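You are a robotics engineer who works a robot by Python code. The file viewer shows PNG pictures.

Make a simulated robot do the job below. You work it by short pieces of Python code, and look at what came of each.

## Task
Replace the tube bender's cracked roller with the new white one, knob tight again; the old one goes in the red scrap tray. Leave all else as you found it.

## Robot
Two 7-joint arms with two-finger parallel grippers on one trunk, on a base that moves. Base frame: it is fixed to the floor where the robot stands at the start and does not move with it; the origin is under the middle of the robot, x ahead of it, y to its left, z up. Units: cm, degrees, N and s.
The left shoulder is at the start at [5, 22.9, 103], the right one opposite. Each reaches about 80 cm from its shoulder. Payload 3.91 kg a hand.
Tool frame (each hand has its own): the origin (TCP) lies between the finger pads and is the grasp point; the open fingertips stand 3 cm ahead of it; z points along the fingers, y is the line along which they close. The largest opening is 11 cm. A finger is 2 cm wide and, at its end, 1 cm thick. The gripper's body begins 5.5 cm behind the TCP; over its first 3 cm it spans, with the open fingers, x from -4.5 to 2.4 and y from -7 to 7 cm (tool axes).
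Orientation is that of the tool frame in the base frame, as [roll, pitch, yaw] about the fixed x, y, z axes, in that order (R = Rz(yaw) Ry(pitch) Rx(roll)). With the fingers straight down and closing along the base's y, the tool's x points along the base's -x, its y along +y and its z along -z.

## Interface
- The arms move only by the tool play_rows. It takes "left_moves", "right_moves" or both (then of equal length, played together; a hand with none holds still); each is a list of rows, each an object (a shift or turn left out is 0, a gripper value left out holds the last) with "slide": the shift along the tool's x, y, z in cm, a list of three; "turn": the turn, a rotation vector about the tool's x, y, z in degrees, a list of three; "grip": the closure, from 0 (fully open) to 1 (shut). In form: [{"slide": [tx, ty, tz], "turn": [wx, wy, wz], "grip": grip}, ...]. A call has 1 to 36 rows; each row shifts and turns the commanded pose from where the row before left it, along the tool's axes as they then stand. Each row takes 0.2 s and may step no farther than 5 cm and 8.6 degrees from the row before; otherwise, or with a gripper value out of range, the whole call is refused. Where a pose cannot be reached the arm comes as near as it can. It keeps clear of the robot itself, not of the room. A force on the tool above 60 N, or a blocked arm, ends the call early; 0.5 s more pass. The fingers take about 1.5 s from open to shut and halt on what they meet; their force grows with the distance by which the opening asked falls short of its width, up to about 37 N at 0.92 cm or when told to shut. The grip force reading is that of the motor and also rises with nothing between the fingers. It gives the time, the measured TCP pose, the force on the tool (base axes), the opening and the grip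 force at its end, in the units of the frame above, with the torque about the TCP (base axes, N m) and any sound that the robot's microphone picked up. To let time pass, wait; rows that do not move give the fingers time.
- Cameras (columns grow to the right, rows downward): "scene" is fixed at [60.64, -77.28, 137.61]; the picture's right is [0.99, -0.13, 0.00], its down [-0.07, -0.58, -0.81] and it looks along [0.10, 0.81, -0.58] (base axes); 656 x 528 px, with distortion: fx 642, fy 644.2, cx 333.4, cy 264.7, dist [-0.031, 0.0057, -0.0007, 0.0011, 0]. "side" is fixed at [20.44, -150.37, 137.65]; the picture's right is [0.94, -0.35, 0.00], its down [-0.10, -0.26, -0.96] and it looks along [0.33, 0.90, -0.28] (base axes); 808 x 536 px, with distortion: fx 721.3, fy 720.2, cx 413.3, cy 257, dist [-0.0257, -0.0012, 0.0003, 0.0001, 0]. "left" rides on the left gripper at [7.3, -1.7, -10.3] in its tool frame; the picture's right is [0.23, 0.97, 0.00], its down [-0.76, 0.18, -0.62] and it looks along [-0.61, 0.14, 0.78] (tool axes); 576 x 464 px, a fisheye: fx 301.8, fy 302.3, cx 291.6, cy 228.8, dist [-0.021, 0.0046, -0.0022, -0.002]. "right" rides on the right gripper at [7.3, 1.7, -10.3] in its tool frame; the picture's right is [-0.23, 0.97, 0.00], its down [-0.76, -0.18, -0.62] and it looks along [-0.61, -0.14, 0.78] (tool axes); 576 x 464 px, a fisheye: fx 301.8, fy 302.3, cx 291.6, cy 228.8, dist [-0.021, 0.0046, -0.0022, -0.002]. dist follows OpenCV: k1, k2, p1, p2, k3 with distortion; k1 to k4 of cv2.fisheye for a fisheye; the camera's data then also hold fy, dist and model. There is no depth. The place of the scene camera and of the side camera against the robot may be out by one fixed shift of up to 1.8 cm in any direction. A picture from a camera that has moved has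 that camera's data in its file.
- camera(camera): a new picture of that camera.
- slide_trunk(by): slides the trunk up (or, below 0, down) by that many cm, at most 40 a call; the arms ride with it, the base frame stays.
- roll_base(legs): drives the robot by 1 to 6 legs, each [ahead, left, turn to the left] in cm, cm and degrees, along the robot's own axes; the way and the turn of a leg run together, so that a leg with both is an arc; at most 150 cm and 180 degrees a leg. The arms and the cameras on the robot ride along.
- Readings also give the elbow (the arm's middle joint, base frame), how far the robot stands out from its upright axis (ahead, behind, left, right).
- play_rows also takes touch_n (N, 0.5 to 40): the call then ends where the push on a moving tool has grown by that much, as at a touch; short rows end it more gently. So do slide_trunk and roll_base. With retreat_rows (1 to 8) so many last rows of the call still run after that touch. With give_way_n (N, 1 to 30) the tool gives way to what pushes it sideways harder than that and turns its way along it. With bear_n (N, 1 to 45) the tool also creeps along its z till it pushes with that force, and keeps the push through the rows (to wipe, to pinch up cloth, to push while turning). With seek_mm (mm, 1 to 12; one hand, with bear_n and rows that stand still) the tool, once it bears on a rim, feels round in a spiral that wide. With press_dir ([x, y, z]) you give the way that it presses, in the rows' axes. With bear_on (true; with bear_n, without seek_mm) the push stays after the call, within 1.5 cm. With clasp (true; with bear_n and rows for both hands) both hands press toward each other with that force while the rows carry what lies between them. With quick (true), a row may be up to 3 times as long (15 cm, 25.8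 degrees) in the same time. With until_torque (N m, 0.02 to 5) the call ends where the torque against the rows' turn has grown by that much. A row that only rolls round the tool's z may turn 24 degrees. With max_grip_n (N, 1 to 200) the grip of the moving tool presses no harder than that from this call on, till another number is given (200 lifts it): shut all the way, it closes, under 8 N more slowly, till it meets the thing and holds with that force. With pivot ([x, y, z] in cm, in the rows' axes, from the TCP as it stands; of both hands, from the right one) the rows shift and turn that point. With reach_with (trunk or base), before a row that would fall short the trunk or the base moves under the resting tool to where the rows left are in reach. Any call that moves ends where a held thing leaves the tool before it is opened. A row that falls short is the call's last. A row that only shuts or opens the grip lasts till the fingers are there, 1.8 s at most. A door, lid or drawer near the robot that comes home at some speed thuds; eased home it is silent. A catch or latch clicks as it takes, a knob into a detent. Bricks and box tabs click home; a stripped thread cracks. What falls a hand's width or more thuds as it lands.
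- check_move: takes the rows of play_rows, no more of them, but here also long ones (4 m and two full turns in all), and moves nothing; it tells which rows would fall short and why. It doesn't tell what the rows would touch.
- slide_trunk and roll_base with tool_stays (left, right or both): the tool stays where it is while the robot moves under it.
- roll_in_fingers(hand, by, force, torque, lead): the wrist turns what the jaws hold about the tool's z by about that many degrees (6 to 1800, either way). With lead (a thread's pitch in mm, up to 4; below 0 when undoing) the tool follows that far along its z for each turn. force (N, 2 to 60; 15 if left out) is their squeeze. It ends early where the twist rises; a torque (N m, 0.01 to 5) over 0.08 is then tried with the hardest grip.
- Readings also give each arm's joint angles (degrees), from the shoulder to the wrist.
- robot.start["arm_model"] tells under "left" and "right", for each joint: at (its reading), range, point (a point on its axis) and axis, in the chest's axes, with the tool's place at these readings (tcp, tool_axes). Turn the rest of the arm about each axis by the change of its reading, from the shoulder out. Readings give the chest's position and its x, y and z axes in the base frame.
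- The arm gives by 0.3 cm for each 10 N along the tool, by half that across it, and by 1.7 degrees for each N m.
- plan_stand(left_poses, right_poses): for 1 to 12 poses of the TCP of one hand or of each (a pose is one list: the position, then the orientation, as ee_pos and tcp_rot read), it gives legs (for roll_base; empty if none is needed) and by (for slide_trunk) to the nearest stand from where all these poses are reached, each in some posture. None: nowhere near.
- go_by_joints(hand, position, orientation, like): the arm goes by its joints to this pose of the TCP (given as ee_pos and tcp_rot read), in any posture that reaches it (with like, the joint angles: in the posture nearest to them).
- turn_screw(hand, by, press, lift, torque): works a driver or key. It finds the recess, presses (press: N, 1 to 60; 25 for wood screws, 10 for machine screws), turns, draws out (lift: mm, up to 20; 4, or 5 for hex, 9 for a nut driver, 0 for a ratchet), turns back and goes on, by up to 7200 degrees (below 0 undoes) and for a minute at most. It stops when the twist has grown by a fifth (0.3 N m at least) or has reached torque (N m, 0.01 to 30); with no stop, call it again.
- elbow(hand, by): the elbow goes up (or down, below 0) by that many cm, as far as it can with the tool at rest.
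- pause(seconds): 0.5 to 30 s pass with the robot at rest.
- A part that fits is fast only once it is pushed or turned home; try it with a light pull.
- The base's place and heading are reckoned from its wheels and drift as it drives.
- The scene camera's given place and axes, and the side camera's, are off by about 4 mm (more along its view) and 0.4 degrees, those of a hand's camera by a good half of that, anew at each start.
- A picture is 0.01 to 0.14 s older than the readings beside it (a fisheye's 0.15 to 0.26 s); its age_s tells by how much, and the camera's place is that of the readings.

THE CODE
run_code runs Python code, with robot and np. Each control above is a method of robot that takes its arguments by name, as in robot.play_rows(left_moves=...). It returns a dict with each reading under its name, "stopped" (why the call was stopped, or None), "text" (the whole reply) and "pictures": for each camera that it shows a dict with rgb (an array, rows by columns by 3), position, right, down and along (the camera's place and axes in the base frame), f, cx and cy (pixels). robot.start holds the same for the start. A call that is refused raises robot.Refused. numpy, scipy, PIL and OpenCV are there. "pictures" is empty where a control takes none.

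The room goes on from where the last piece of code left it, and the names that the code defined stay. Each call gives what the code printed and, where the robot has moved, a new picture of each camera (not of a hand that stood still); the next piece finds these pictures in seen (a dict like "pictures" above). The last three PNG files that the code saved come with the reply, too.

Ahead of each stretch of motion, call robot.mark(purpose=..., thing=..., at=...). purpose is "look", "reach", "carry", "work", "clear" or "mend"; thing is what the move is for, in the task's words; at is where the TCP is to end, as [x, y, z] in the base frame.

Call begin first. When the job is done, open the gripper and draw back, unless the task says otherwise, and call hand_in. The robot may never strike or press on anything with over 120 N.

Request:
begin()

```text
The code runs in /workdir/runs/start0.
clock: 0.0
left_ee_pos: [42.61, 22.22, 104.38]
left_tcp_rot: [180.0, -0.1, 180.0]
left_ft_force: [0.7, -0.3, 0.2]
left_moment: [-0.01, 0.0, 0.0]
left_width: 11.02
left_gripper_force: 0.1
left_joint angles: [106.6, 46.4, -74.1, 98.8, 107.1, -115.2, 57.9]
left_elbow: [26.51, 44.08, 109.93]
right_ee_pos: [40.35, -10.15, 103.58]
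right_tcp_rot: [180.0, -0.1, -180.0]
right_ft_force: [-0.2, 0.0, -0.4]
right_moment: [0.02, 0.0, 0.0]
right_width: 10.99
right_gripper_force: 0.1
right_joint angles: [103.4, 29.0, -70.2, 99.7, -72.7, 113.3, -103.6]
right_elbow: [31.98, -36.3, 110.23]
trunk travel left (down, up): [-25.0, 25.3]
robot x, y, heading: [0.28, 0.09, 0.2]
stands out: [47.3, 29.5, 50.9, 42.9]
chest position: [-0.13, -0.06, 102.95]
chest axes: [[1.0, 0.0, 0.0], [0.0, 1.0, 0.0], [0.0, 0.0, 1.0]]
at 0 s; pictures: scene, right, left, side
```

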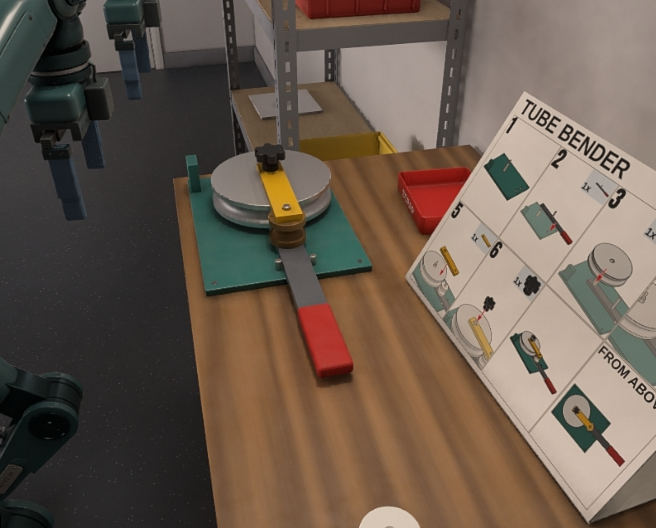

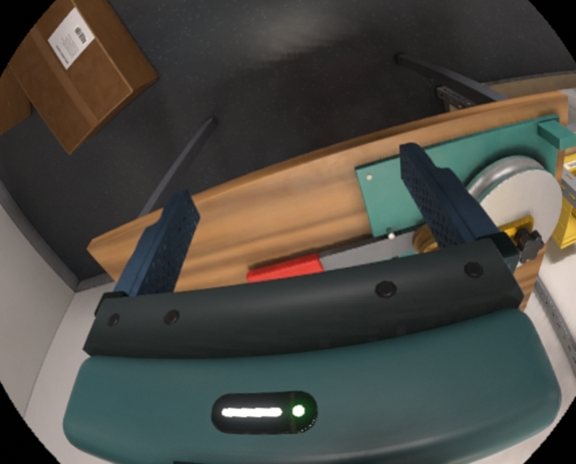

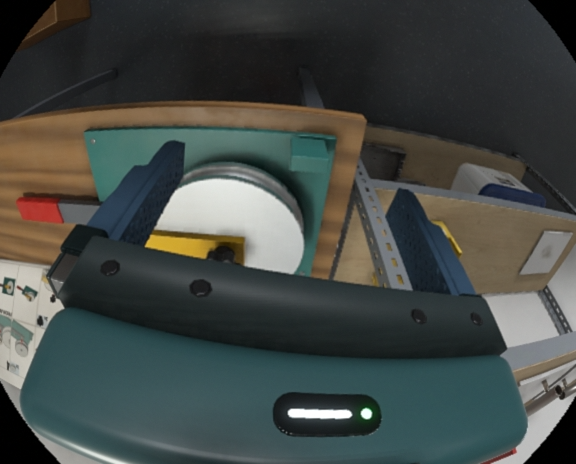

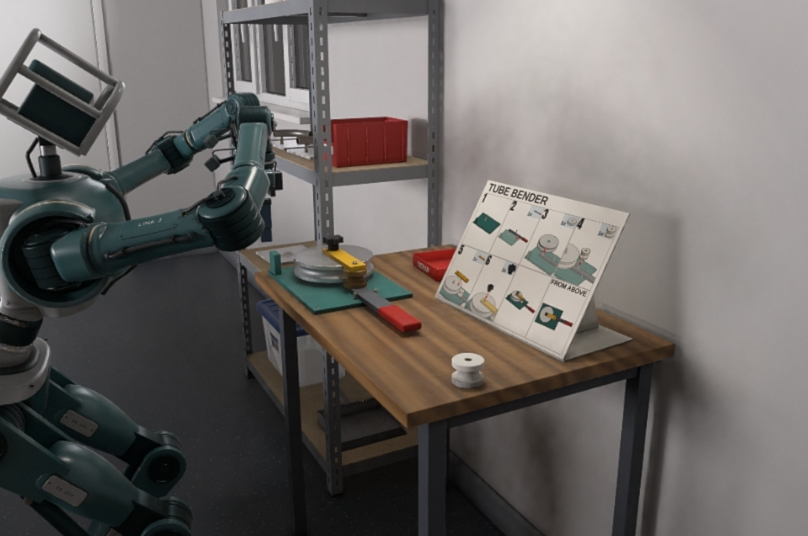

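```python
import numpy as np, cv2
from PIL import Image
S=robot.start
print(S.keys())
for k,v in S['pictures'].items():
    print(k,{a:(b if a!='rgb' else b.shape) for a,b in v.items()})
def crop(img,x0,y0,x1,y1,s,name):
    im=Image.fromarray(img[y0:y1,x0:x1]).resize((int((x1-x0)*s),int((y1-y0)*s)),Image.BICUBIC); im.save(name)
P=S['pictures']
crop(P['scene']['rgb'],170,120,400,400,4,'a.png')
crop(P['scene']['rgb'],400,80,656,528,3,'b.png')
crop(P['side']['rgb'],420,170,650,400,5,'c.png')
print(S['arm_model'])
```

```text
dict_keys(['stopped', 'text', 'clock', 'left_ee_pos', 'left_tcp_rot', 'left_ft_force', 'left_moment', 'left_width', 'left_gripper_force', 'left_joint angles', 'left_elbow', 'right_ee_pos', 'right_tcp_rot', 'right_ft_force', 'right_moment', 'right_width', 'right_gripper_force', 'right_joint angles', 'right_elbow', 'trunk travel left (down, up)', 'robot x, y, heading', 'stands out', 'chest position', 'chest axes', 'pictures', 'arm_model'])
scene {'position': array([ 60.64, -77.28, 137.61]), 'right': array([ 0.992 , -0.1261,  0.    ]), 'down': array([-0.0734, -0.5774, -0.8131]), 'along': array([ 0.1026,  0.8066, -0.5821]), 'f': 642.0, 'cx': 333.4, 'cy': 264.7, 'fy': 644.2, 'dist': array([-0.031 ,  0.0057, -0.0007,  0.0011,  0.    ]), 'model': 'radial', 'age_s': 0.071, 'rgb': (528, 656, 3)}
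right {'position': array([ 33.24,  -8.47, 113.88]), 'right': array([2.274e-01, 9.738e-01, 2.000e-04]), 'down': array([ 0.7609, -0.1778,  0.624 ]), 'along': array([ 0.6077, -0.1417, -0.7815]), 'f': 301.8, 'cx': 291.6, 'cy': 228.8, 'fy': 302.3, 'dist': array([-0.021 ,  0.0046, -0.0022, -0.002 ]), 'model': 'fisheye', 'age_s': 0.218, 'rgb': (464, 576, 3)}
left {'position': array([ 35.14,  20.63, 114.73]), 'right': array([-2.286e-01,  9.736e-01, -2.000e-04]), 'down': array([0.7612, 0.1789, 0.6234]), 'along': array([ 0.607 ,  0.1423, -0.7819]), 'f': 301.8, 'cx': 291.6, 'cy': 228.8, 'fy': 302.3, 'dist': array([-0.021 ,  0.0046, -0.0022, -0.002 ]), 'model': 'fisheye', 'age_s': 0.179, 'rgb': (464, 576, 3)}
side {'position': array([  20.44, -150.37,  137.65]), 'right': array([ 0.9378, -0.3471,  0.    ]), 'down': array([-0.0978, -0.2641, -0.9595]), 'along': array([ 0.3331,  0.8999, -0.2816]), 'f': 721.3, 'cx': 413.3, 'cy': 257.0, 'fy': 720.2, 'dist': array([-0.0257, -0.0012,  0.0003,  0.0001,  0.    ]), 'model': 'radial', 'age_s': 0.076, 'rgb': (536, 808, 3)}
{'left': {'at': [106.6, 46.44, -74.13, 98.84, 107.07, -115.17, 57.89], 'range': [[-66.0, 170.0], [-23.0, 147.0], [-147.0, 147.0], [2.0, 144.0], [-164.0, 164.0], [-115.0, 115.0], [-172.0, 172.0]], 'point': [[5.0, 16.46, 0.0], [5.0, 22.9, 0.0], [11.14, 29.64, 1.83], [26.65, 44.04, 7.03], [32.76, 37.91, 11.64], [42.58, 22.28, 20.32], [42.58, 22.28, 14.82]], 'axis': [[0.0, -1.0, 0.0], [-0.2857, 0.0, 0.9583], [-0.6603, -0.7247, -0.1969], [0.4647, -0.1884, -0.8652], [-0.4814, 0.7663, -0.4255], [-0.8468, -0.5319, 0.0003], [0.0001, 0.0004, 1.0]], 'slides': [False, False, False, False, False, False, False], 'tcp': [42.58, 22.27, 1.32], 'tool_axes': [[-1.0, -0.0003, 0.0001], [-0.0003, 1.0, -0.0004], [-0.0001, -0.0004, -1.0]]}, 'right':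 {'at': [103.45, 28.98, -70.16, 99.67, -72.66, 113.31, -103.6], 'range': [[-66.0, 170.0], [-23.0, 147.0], [-147.0, 147.0], [2.0, 144.0], [-164.0, 164.0], [-115.0, 115.0], [-172.0, 172.0]], 'point': [[5.0, -16.46, 0.0], [5.0, -22.9, 0.0], [12.91, -27.41, 1.89], [32.1, -36.28, 7.18], [35.98, -28.39, 11.52], [40.39, -10.18, 19.59], [40.39, -10.18, 14.09]], 'axis': [[0.0, -1.0, 0.0], [0.2325, 0.0, -0.9726], [0.8508, -0.4845, 0.2034], [-0.3786, -0.2968, 0.8767], [0.2164, 0.8925, 0.3957], [-0.9718, 0.2356, 0.0], [0.0, 0.0, -1.0]], 'slides': [False, False, False, False, False, False, False], 'tcp': [40.39, -10.18, 0.59], 'tool_axes': [[-1.0, 0.0004, 0.0], [0.0004, 1.0, 0.0], [0.0, 0.0, -1.0]]}}
at 0 s; pictures: a.png, b.png, c.png
```

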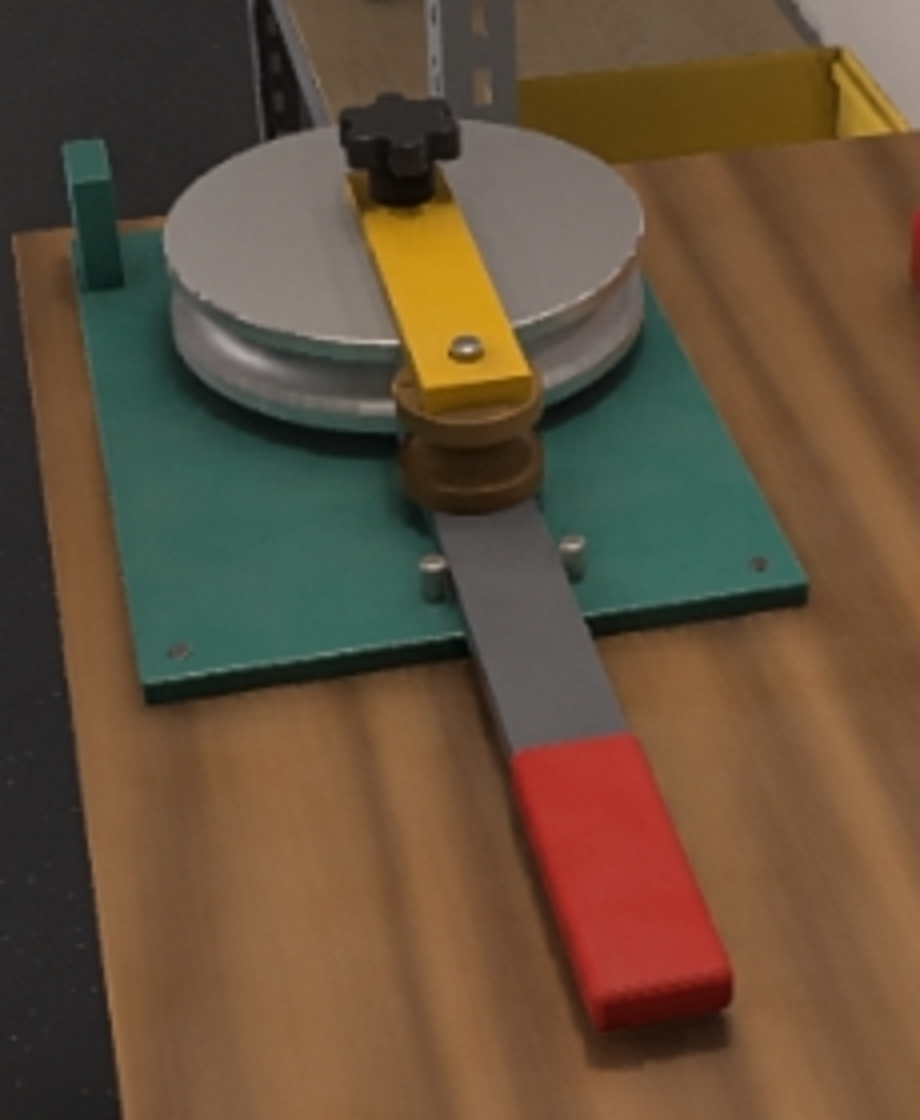

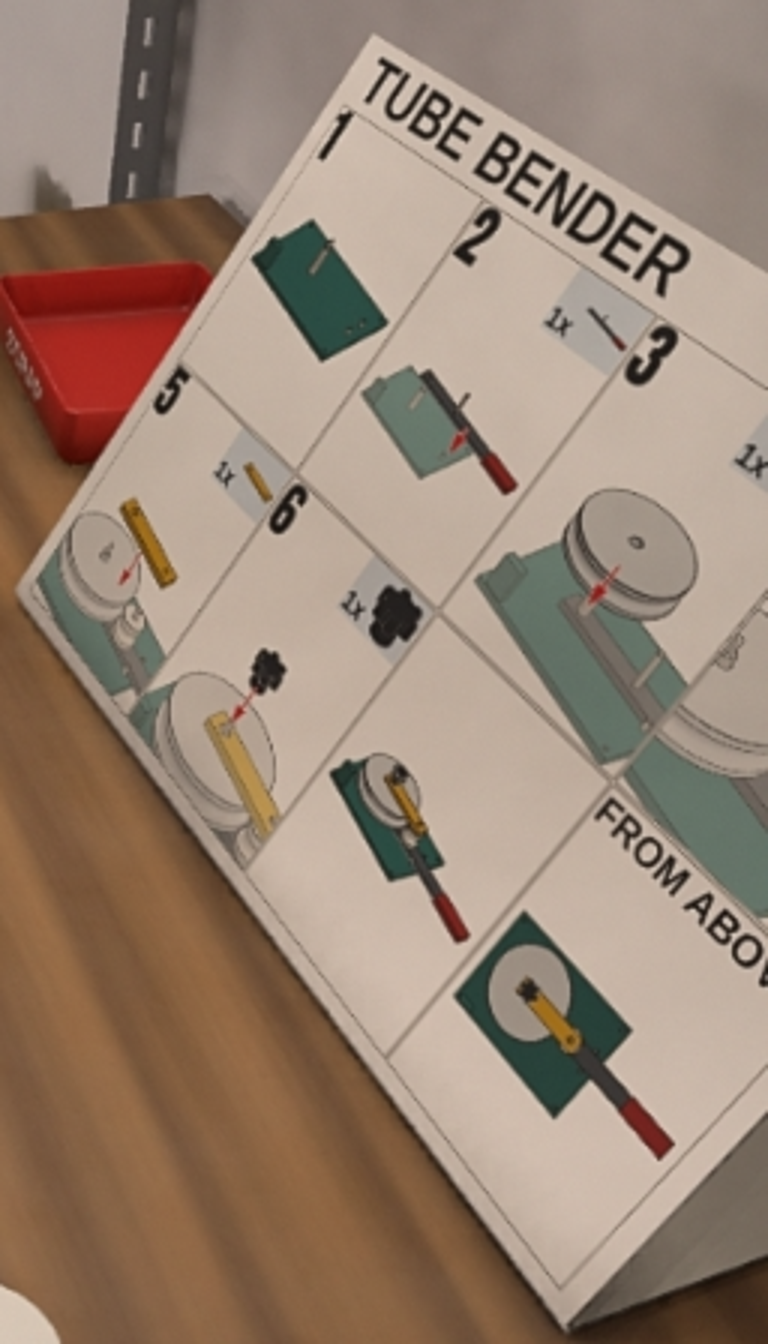

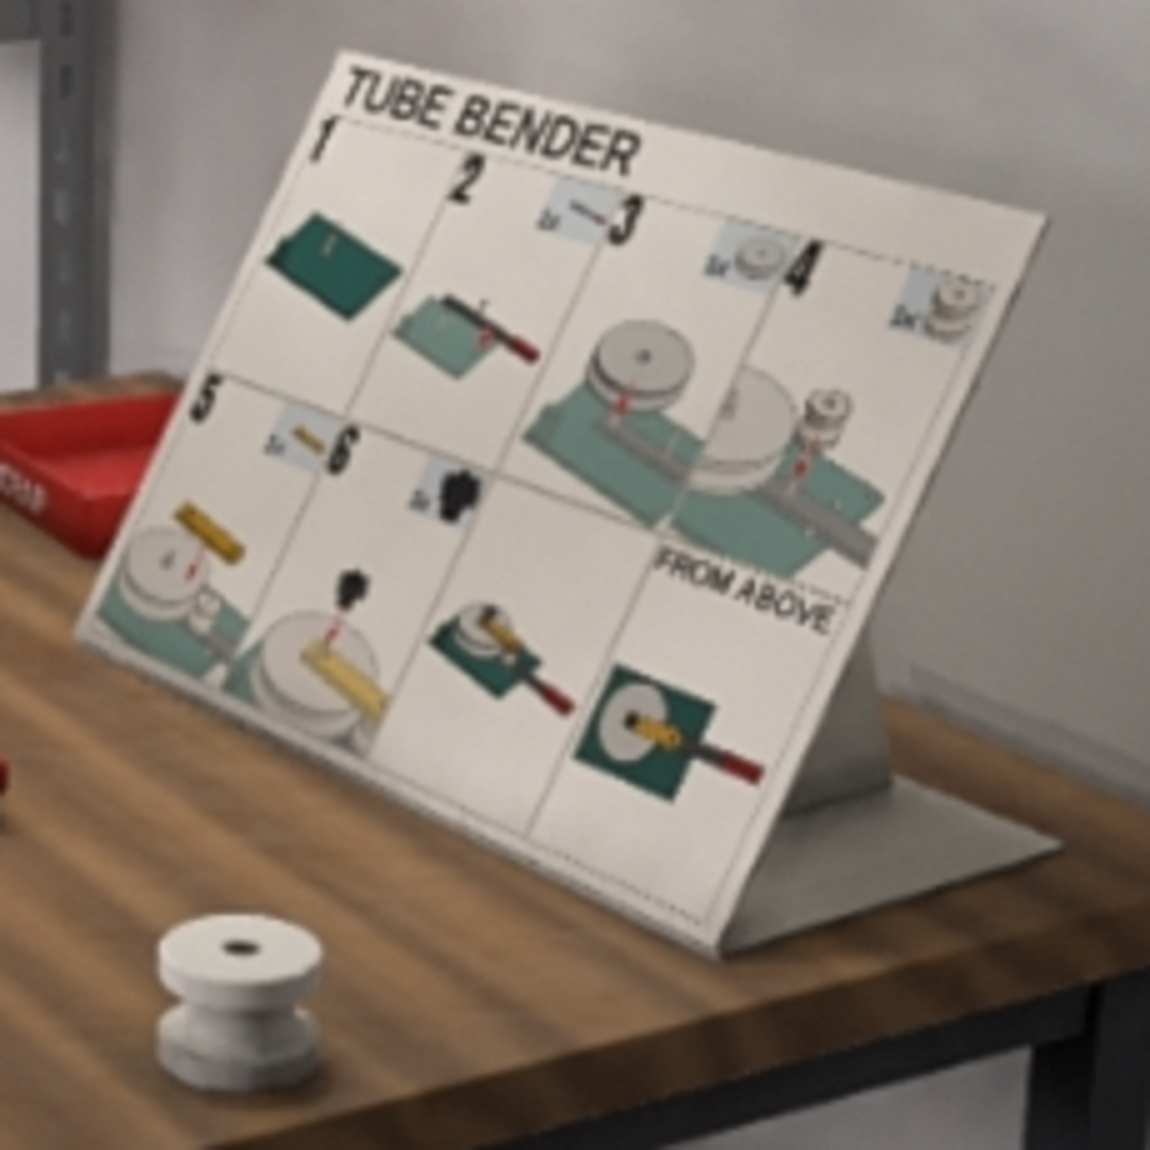

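```python
from scipy.spatial.transform import Rotation as Rot
from scipy.optimize import least_squares
def camR(c): return np.array([c['right'],c['down'],c['along']],float)
def proj(c,X):
    X=np.atleast_2d(np.array(X,float)); q=(X-c['position'])@camR(c).T
    d=np.array(c['dist'])
    if c['model']=='fisheye':
        r=np.hypot(q[:,0],q[:,1]); th=np.arctan2(r,q[:,2])
        td=th*(1+d[0]*th**2+d[1]*th**4+d[2]*th**6+d[3]*th**8)
        s=td/np.maximum(r,1e-9); x=q[:,0]*s;y=q[:,1]*s
    else:
        a=q[:,0]/q[:,2];b=q[:,1]/q[:,2];r2=a*a+b*b
        k=1+d[0]*r2+d[1]*r2**2+d[4]*r2**3
        x=a*k+2*d[2]*a*b+d[3]*(r2+2*a*a); y=b*k+d[2]*(r2+2*b*b)+2*d[3]*a*b
    return np.stack([c['f']*x+c['cx'],c['fy']*y+c['cy']],1)
def ray(c,u,v):
    d=np.array(c['dist'])
    x=(u-c['cx'])/c['f']; y=(v-c['cy'])/c['fy']
    if c['model']=='fisheye':
        td=np.hypot(x,y); th=td
        for i in range(30): th=td/(1+d[0]*th**2+d[1]*th**4+d[2]*th**6+d[3]*th**8)
        q=np.array([x/td*np.sin(th),y/td*np.sin(th),np.cos(th)])
    else:
        K=np.array([[c['f'],0,c['cx']],[0,c['fy'],c['cy']],[0,0,1]])
        p=cv2.undistortPoints(np.array([[[u,v]]],float),K,d)[0,0]; q=np.array([p[0],p[1],1]); q/=np.linalg.norm(q)
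    w=camR(c).T@q
    return np.array(c['position'],float),w/np.linalg.norm(w)
def atz(c,u,v,z):
    o,d=ray(c,u,v); return o+d*(z-o[2])/d[2]
def tri(obs):
    A=np.zeros((3,3));b=np.zeros(3);rs=[]
    for c,u,v in obs:
        o,d=ray(c,u,v);M=np.eye(3)-np.outer(d,d);A+=M;b+=M@o;rs.append((o,M))
    X=np.linalg.solve(A,b)
    return X.round(2),[round(float(np.linalg.norm(M@(X-o))),2) for o,M in rs]
def zoom(c,x0,y0,x1,y1,s,name,pts=None,step=10):
    img=c['rgb'] if isinstance(c,dict) else c
    im=cv2.resize(img[y0:y1,x0:x1],None,fx=s,fy=s,interpolation=cv2.INTER_CUBIC).copy()
    for x in range((x0//step+1)*step,x1,step):
        X=int((x-x0+.5)*s); cv2.line(im,(X,0),(X,8),(255,255,0),1); cv2.putText(im,str(x),(X-12,20),0,.35,(255,255,0),1)
    for y in range((y0//step+1)*step,y1,step):
        Y=int((y-y0+.5)*s); cv2.line(im,(0,Y),(8,Y),(255,255,0),1); cv2.putText(im,str(y),(10,Y+4),0,.35,(255,255,0),1)
    if pts is not None:
        for u,v in np.atleast_2d(pts):
            cv2.circle(im,(int(round((u-x0+.5)*s-.5)),int(round((v-y0+.5)*s-.5))),1,(255,0,255),-1)
    Image.fromarray(im).save(name)
def avg(cam,n=6):
    L=[robot.camera(camera=cam) for i in range(n)]
    c=dict(L[-1]['pictures'][cam]); c['rgb']=np.mean([l['pictures'][cam]['rgb'] for l in L],0).round().astype(np.uint8); return c
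sc0=avg('scene'); sd0=avg('side'); L0=avg('left'); R0=avg('right')
zoom(sc0,230,130,340,280,8,'a.png')
zoom(sd0,260,220,430,340,7,'b.png')
zoom(R0,340,100,576,300,5,'c.png')
```

```text
at 0 s; pictures: a.png, b.png, c.png
```

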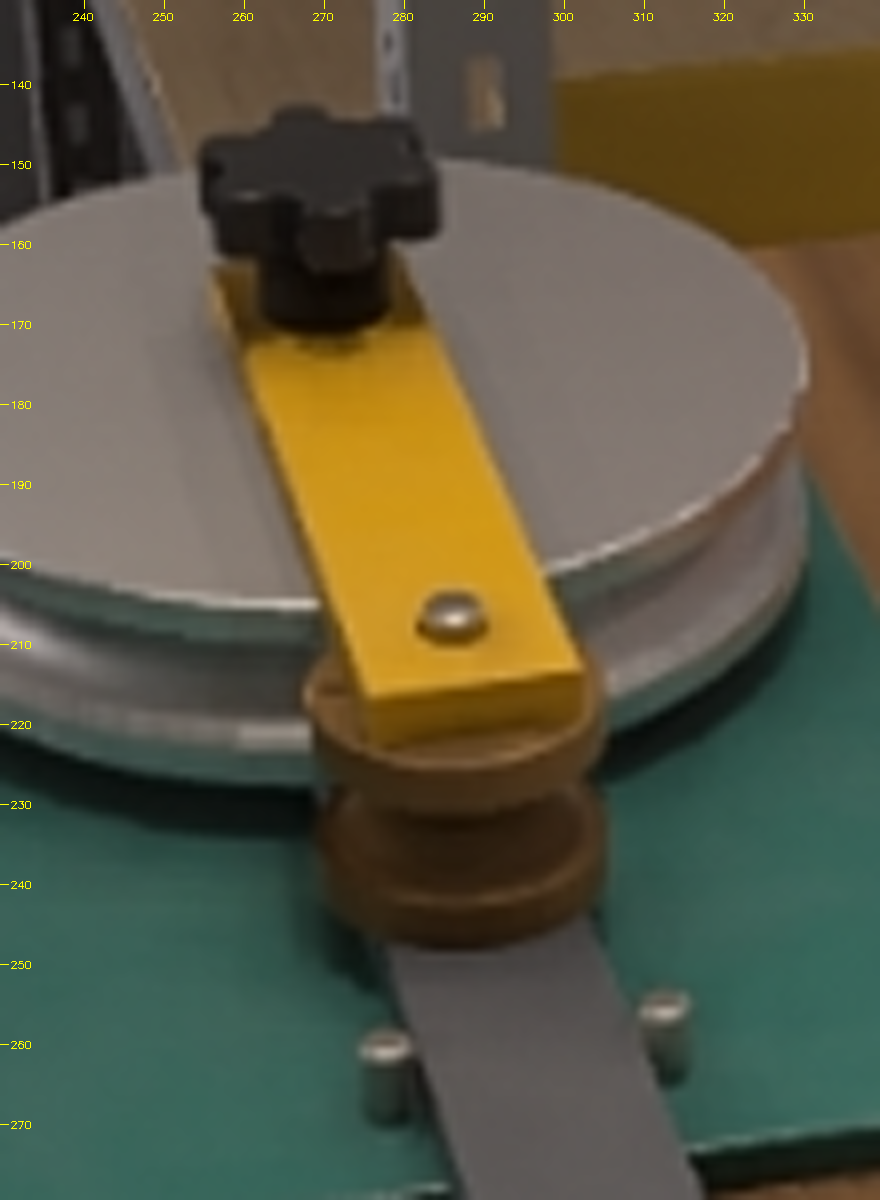

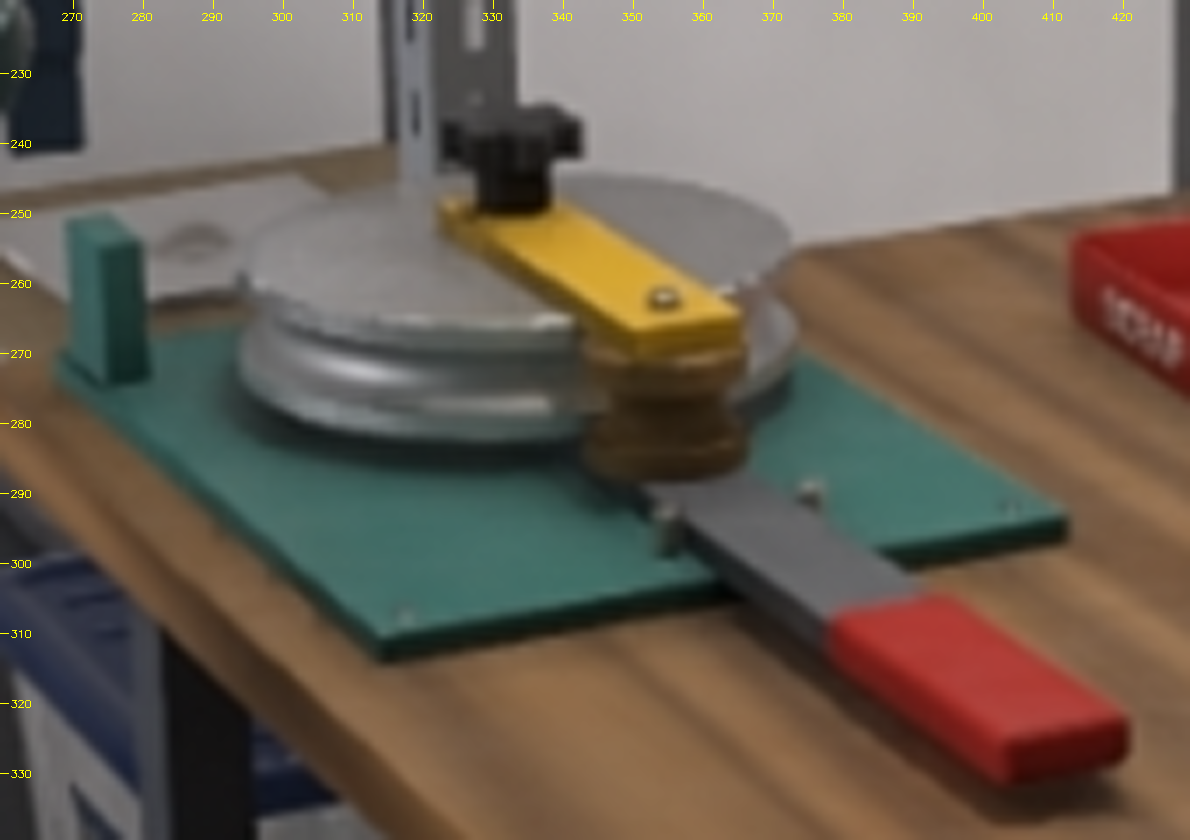

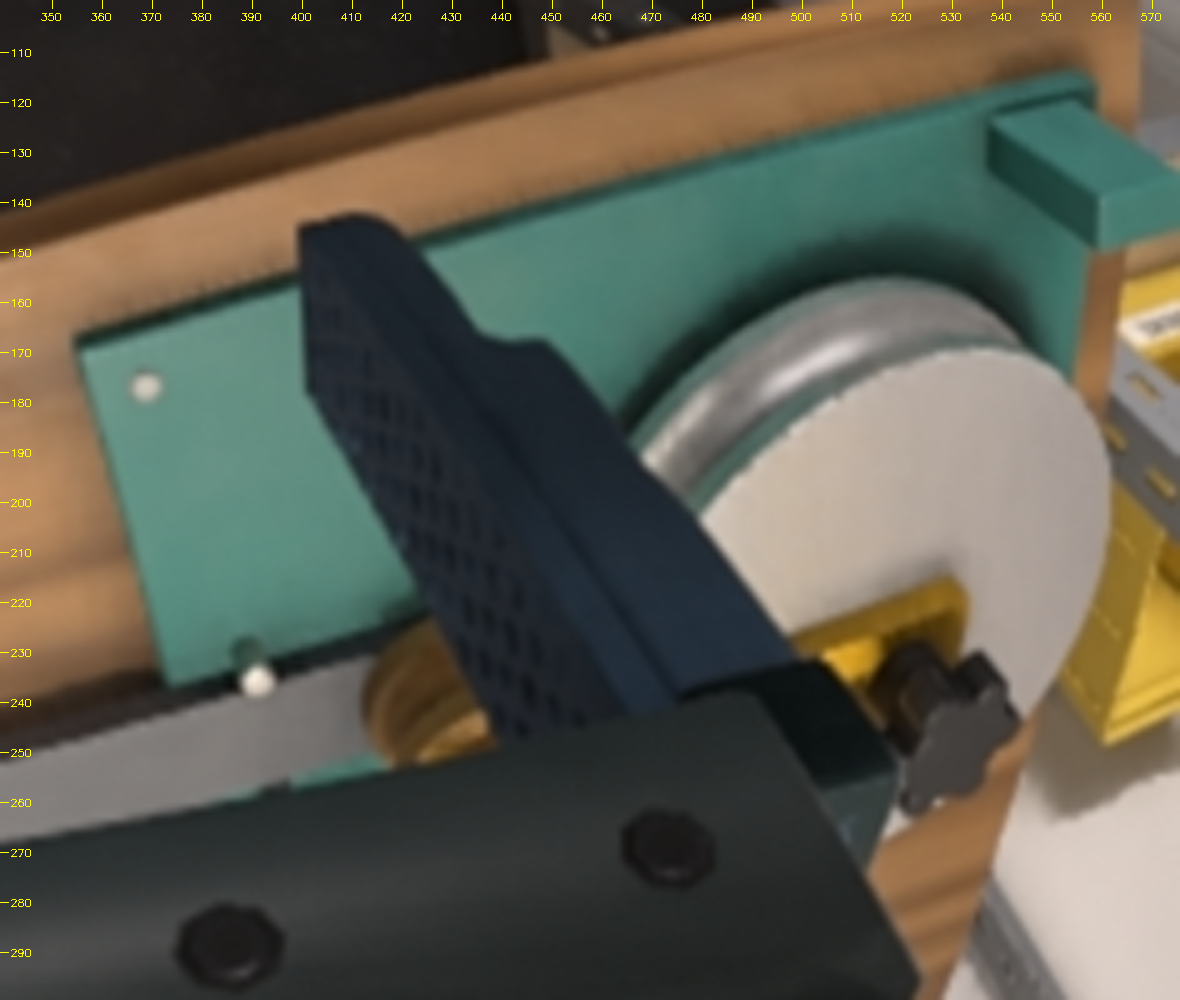

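```python
zoom(L0,0,90,200,290,6,'a.png')
zoom(L0,170,90,380,290,6,'b.png')
zoom(sc0,170,140,390,390,5,'c.png')
```

```text
at 0 s; pictures: a.png, b.png, c.png
```

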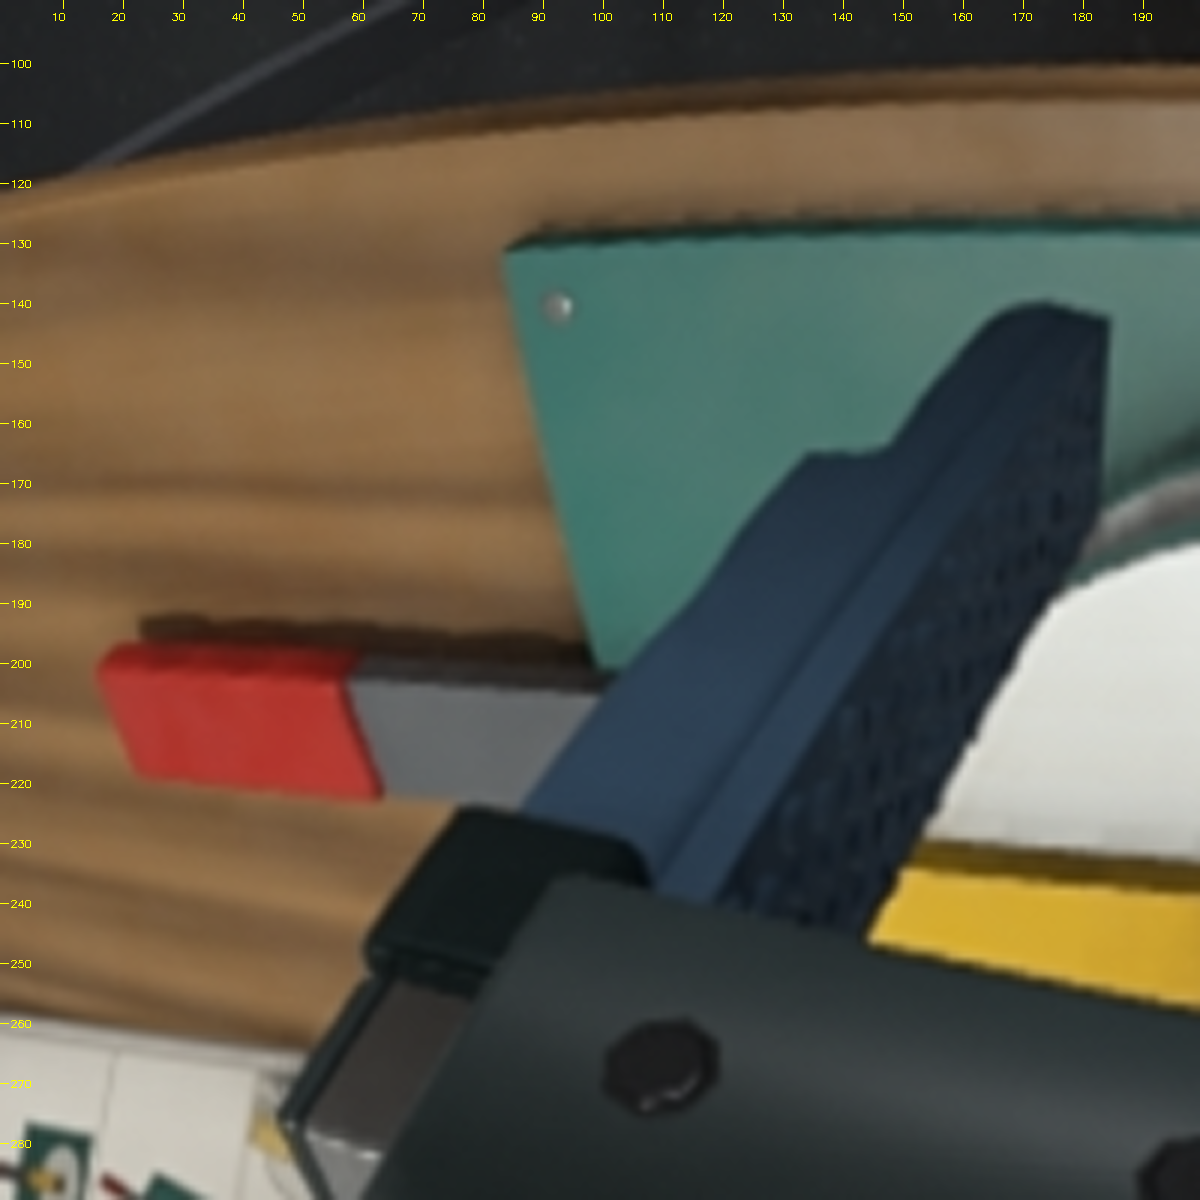

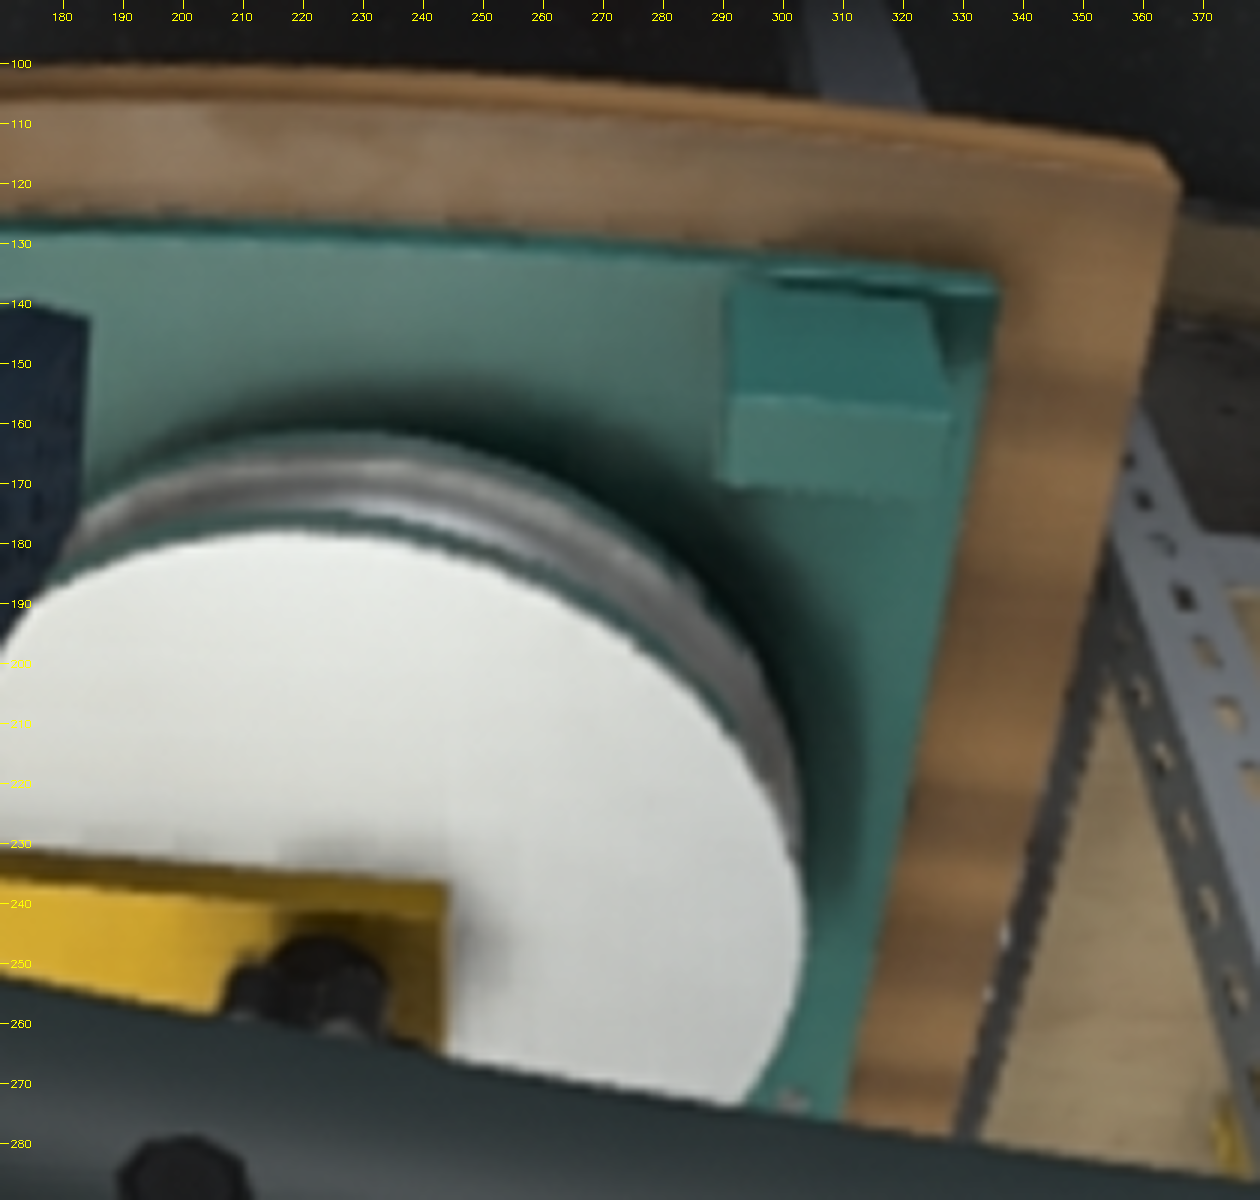

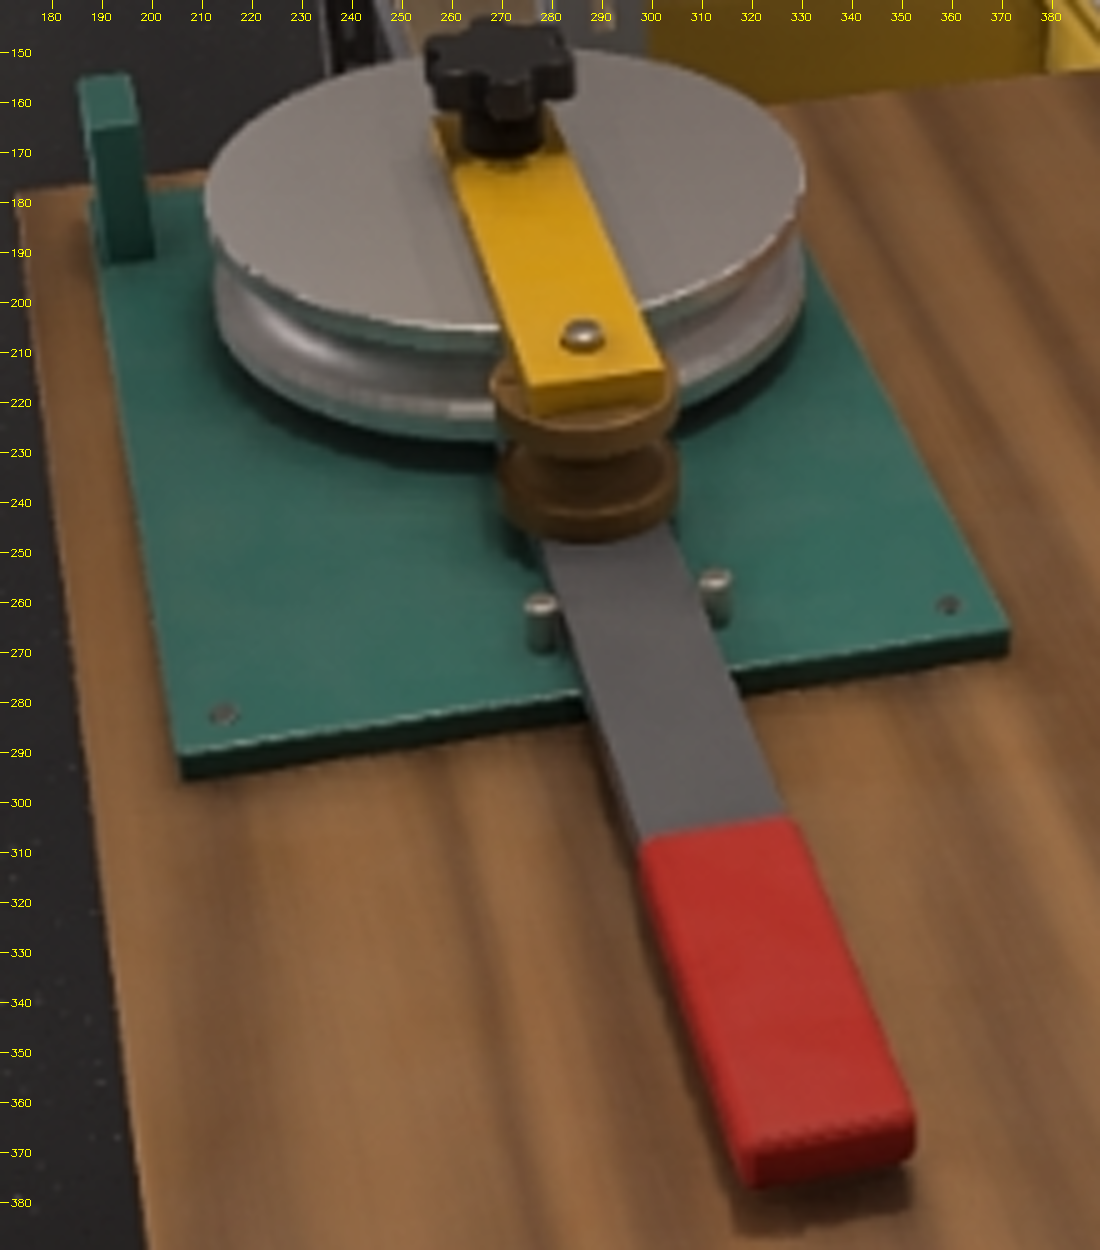

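```python
cams={'sc':sc0,'sd':sd0,'L0':L0,'R0':R0}
OBS={
'screw1':{'sc':(214.3,282.2),'sd':(317.4,307.3),'R0':(368.8,176.8),'L0':(92.3,140.5)},
'pc1':{'sc':(205.5,290.8),'sd':(314.3,311),'R0':(354.8,169),'L0':(83.5,131.3)},
'pc2':{'sc':(371.5,265.3),'sd':(412,293.5)},
'screw2':{'sc':(359.2,260.3),'sd':(404,291.8)},
'stopL':{'sc':(277.8,260.3),'sd':(355,292.6),'R0':(391.2,235.7)},
'stopR':{'sc':(312.7,255.2),'sd':(375.5,289.4)},
'b1':{'sc':(188,165.3),'L0':(291.7,155.5),'R0':(559.3,138.5),'sd':(274.5,254.5)},
'b2':{'sc':(197,164.2),'L0':(290.2,170),'R0':(559,149.3),'sd':(280,254)},
'b3':{'sc':(185.6,155.2),'L0':(327.8,158),'sd':(269.2,250.7)},
'b4':{'sc':(195.3,154.3),'L0':(326,172)},
'lk_fl':{'sc':(255.8,163.3),'L0':(244,242),'R0':(533,221),'sd':(322.3,248.8)},
'knob':{'sc':(269.2,149.3),'R0':(531.5,250),'sd':(332.7,236.7)},
'g1':{'sc':(298,308),'L0':(57,202.8),'sd':(379,307)},
'g2':{'sc':(329,303),'L0':(63.3,222.5),'sd':(395,304.5)},
'tc':{'sc':(173,178.3),'L0':(366.5,120)},
'lk_nl':{'sc':(275.3,216.3),'sd':(350.5,266.8)},
'lk_nr':{'sc':(302.5,213),'sd':(365.3,264.8)},
'pin':{'sc':(286,206),'sd':(354.5,261.8)},
}
for k,o in OBS.items(): print(k,tri([(cams[c],*p) for c,p in o.items()]))
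zoom(sd0,380,330,520,440,8,'a.png')
zoom(R0,70,160,340,300,4,'b.png')
zoom(sc0,350,130,500,290,7,'c.png')
```

```text
screw1 (array([52.46, -2.88, 82.05]), [0.58, 0.16, 0.36, 0.44])
pc1 (array([51.28, -4.48, 81.85]), [0.55, 0.23, 0.42, 0.41])
pc2 (array([75.93, -0.32, 81.64]), [0.29, 0.29])
screw2 (array([74.28,  0.76, 81.92]), [0.24, 0.24])
stopL (array([61.81, -0.7 , 83.58]), [0.49, 0.23, 0.6])
stopR (array([67.33,  1.06, 83.25]), [0.2, 0.2])
b1 (array([47.9 , 23.5 , 87.32]), [0.75, 0.47, 0.67, 0.32])
b2 (array([49.43, 23.75, 87.32]), [0.72, 0.37, 0.59, 0.27])
b3 (array([47.28, 27.26, 87.66]), [0.65, 0.61, 0.08])
b4 (array([48.98, 27.59, 87.47]), [0.65, 0.65])
lk_fl (array([59.51, 20.41, 88.48]), [0.69, 0.61, 0.52, 0.35])
knob (array([61.92, 18.48, 91.94]), [0.56, 0.68, 0.36])
g1 (array([ 63.88, -11.34,  83.33]), [0.42, 0.75, 0.43])
g2 (array([ 67.87, -10.98,  83.37]), [0.64, 0.76, 0.32])
tc (array([43.94, 31.78, 81.06]), [0.52, 0.52])
lk_nl (array([62.29,  4.29, 88.38]), [0.12, 0.12])
lk_nr (array([66.3 ,  5.44, 88.04]), [0.25, 0.25])
pin (array([63.98,  6.61, 88.71]), [0.2, 0.2])
at 0 s; pictures: a.png, b.png, c.png
```

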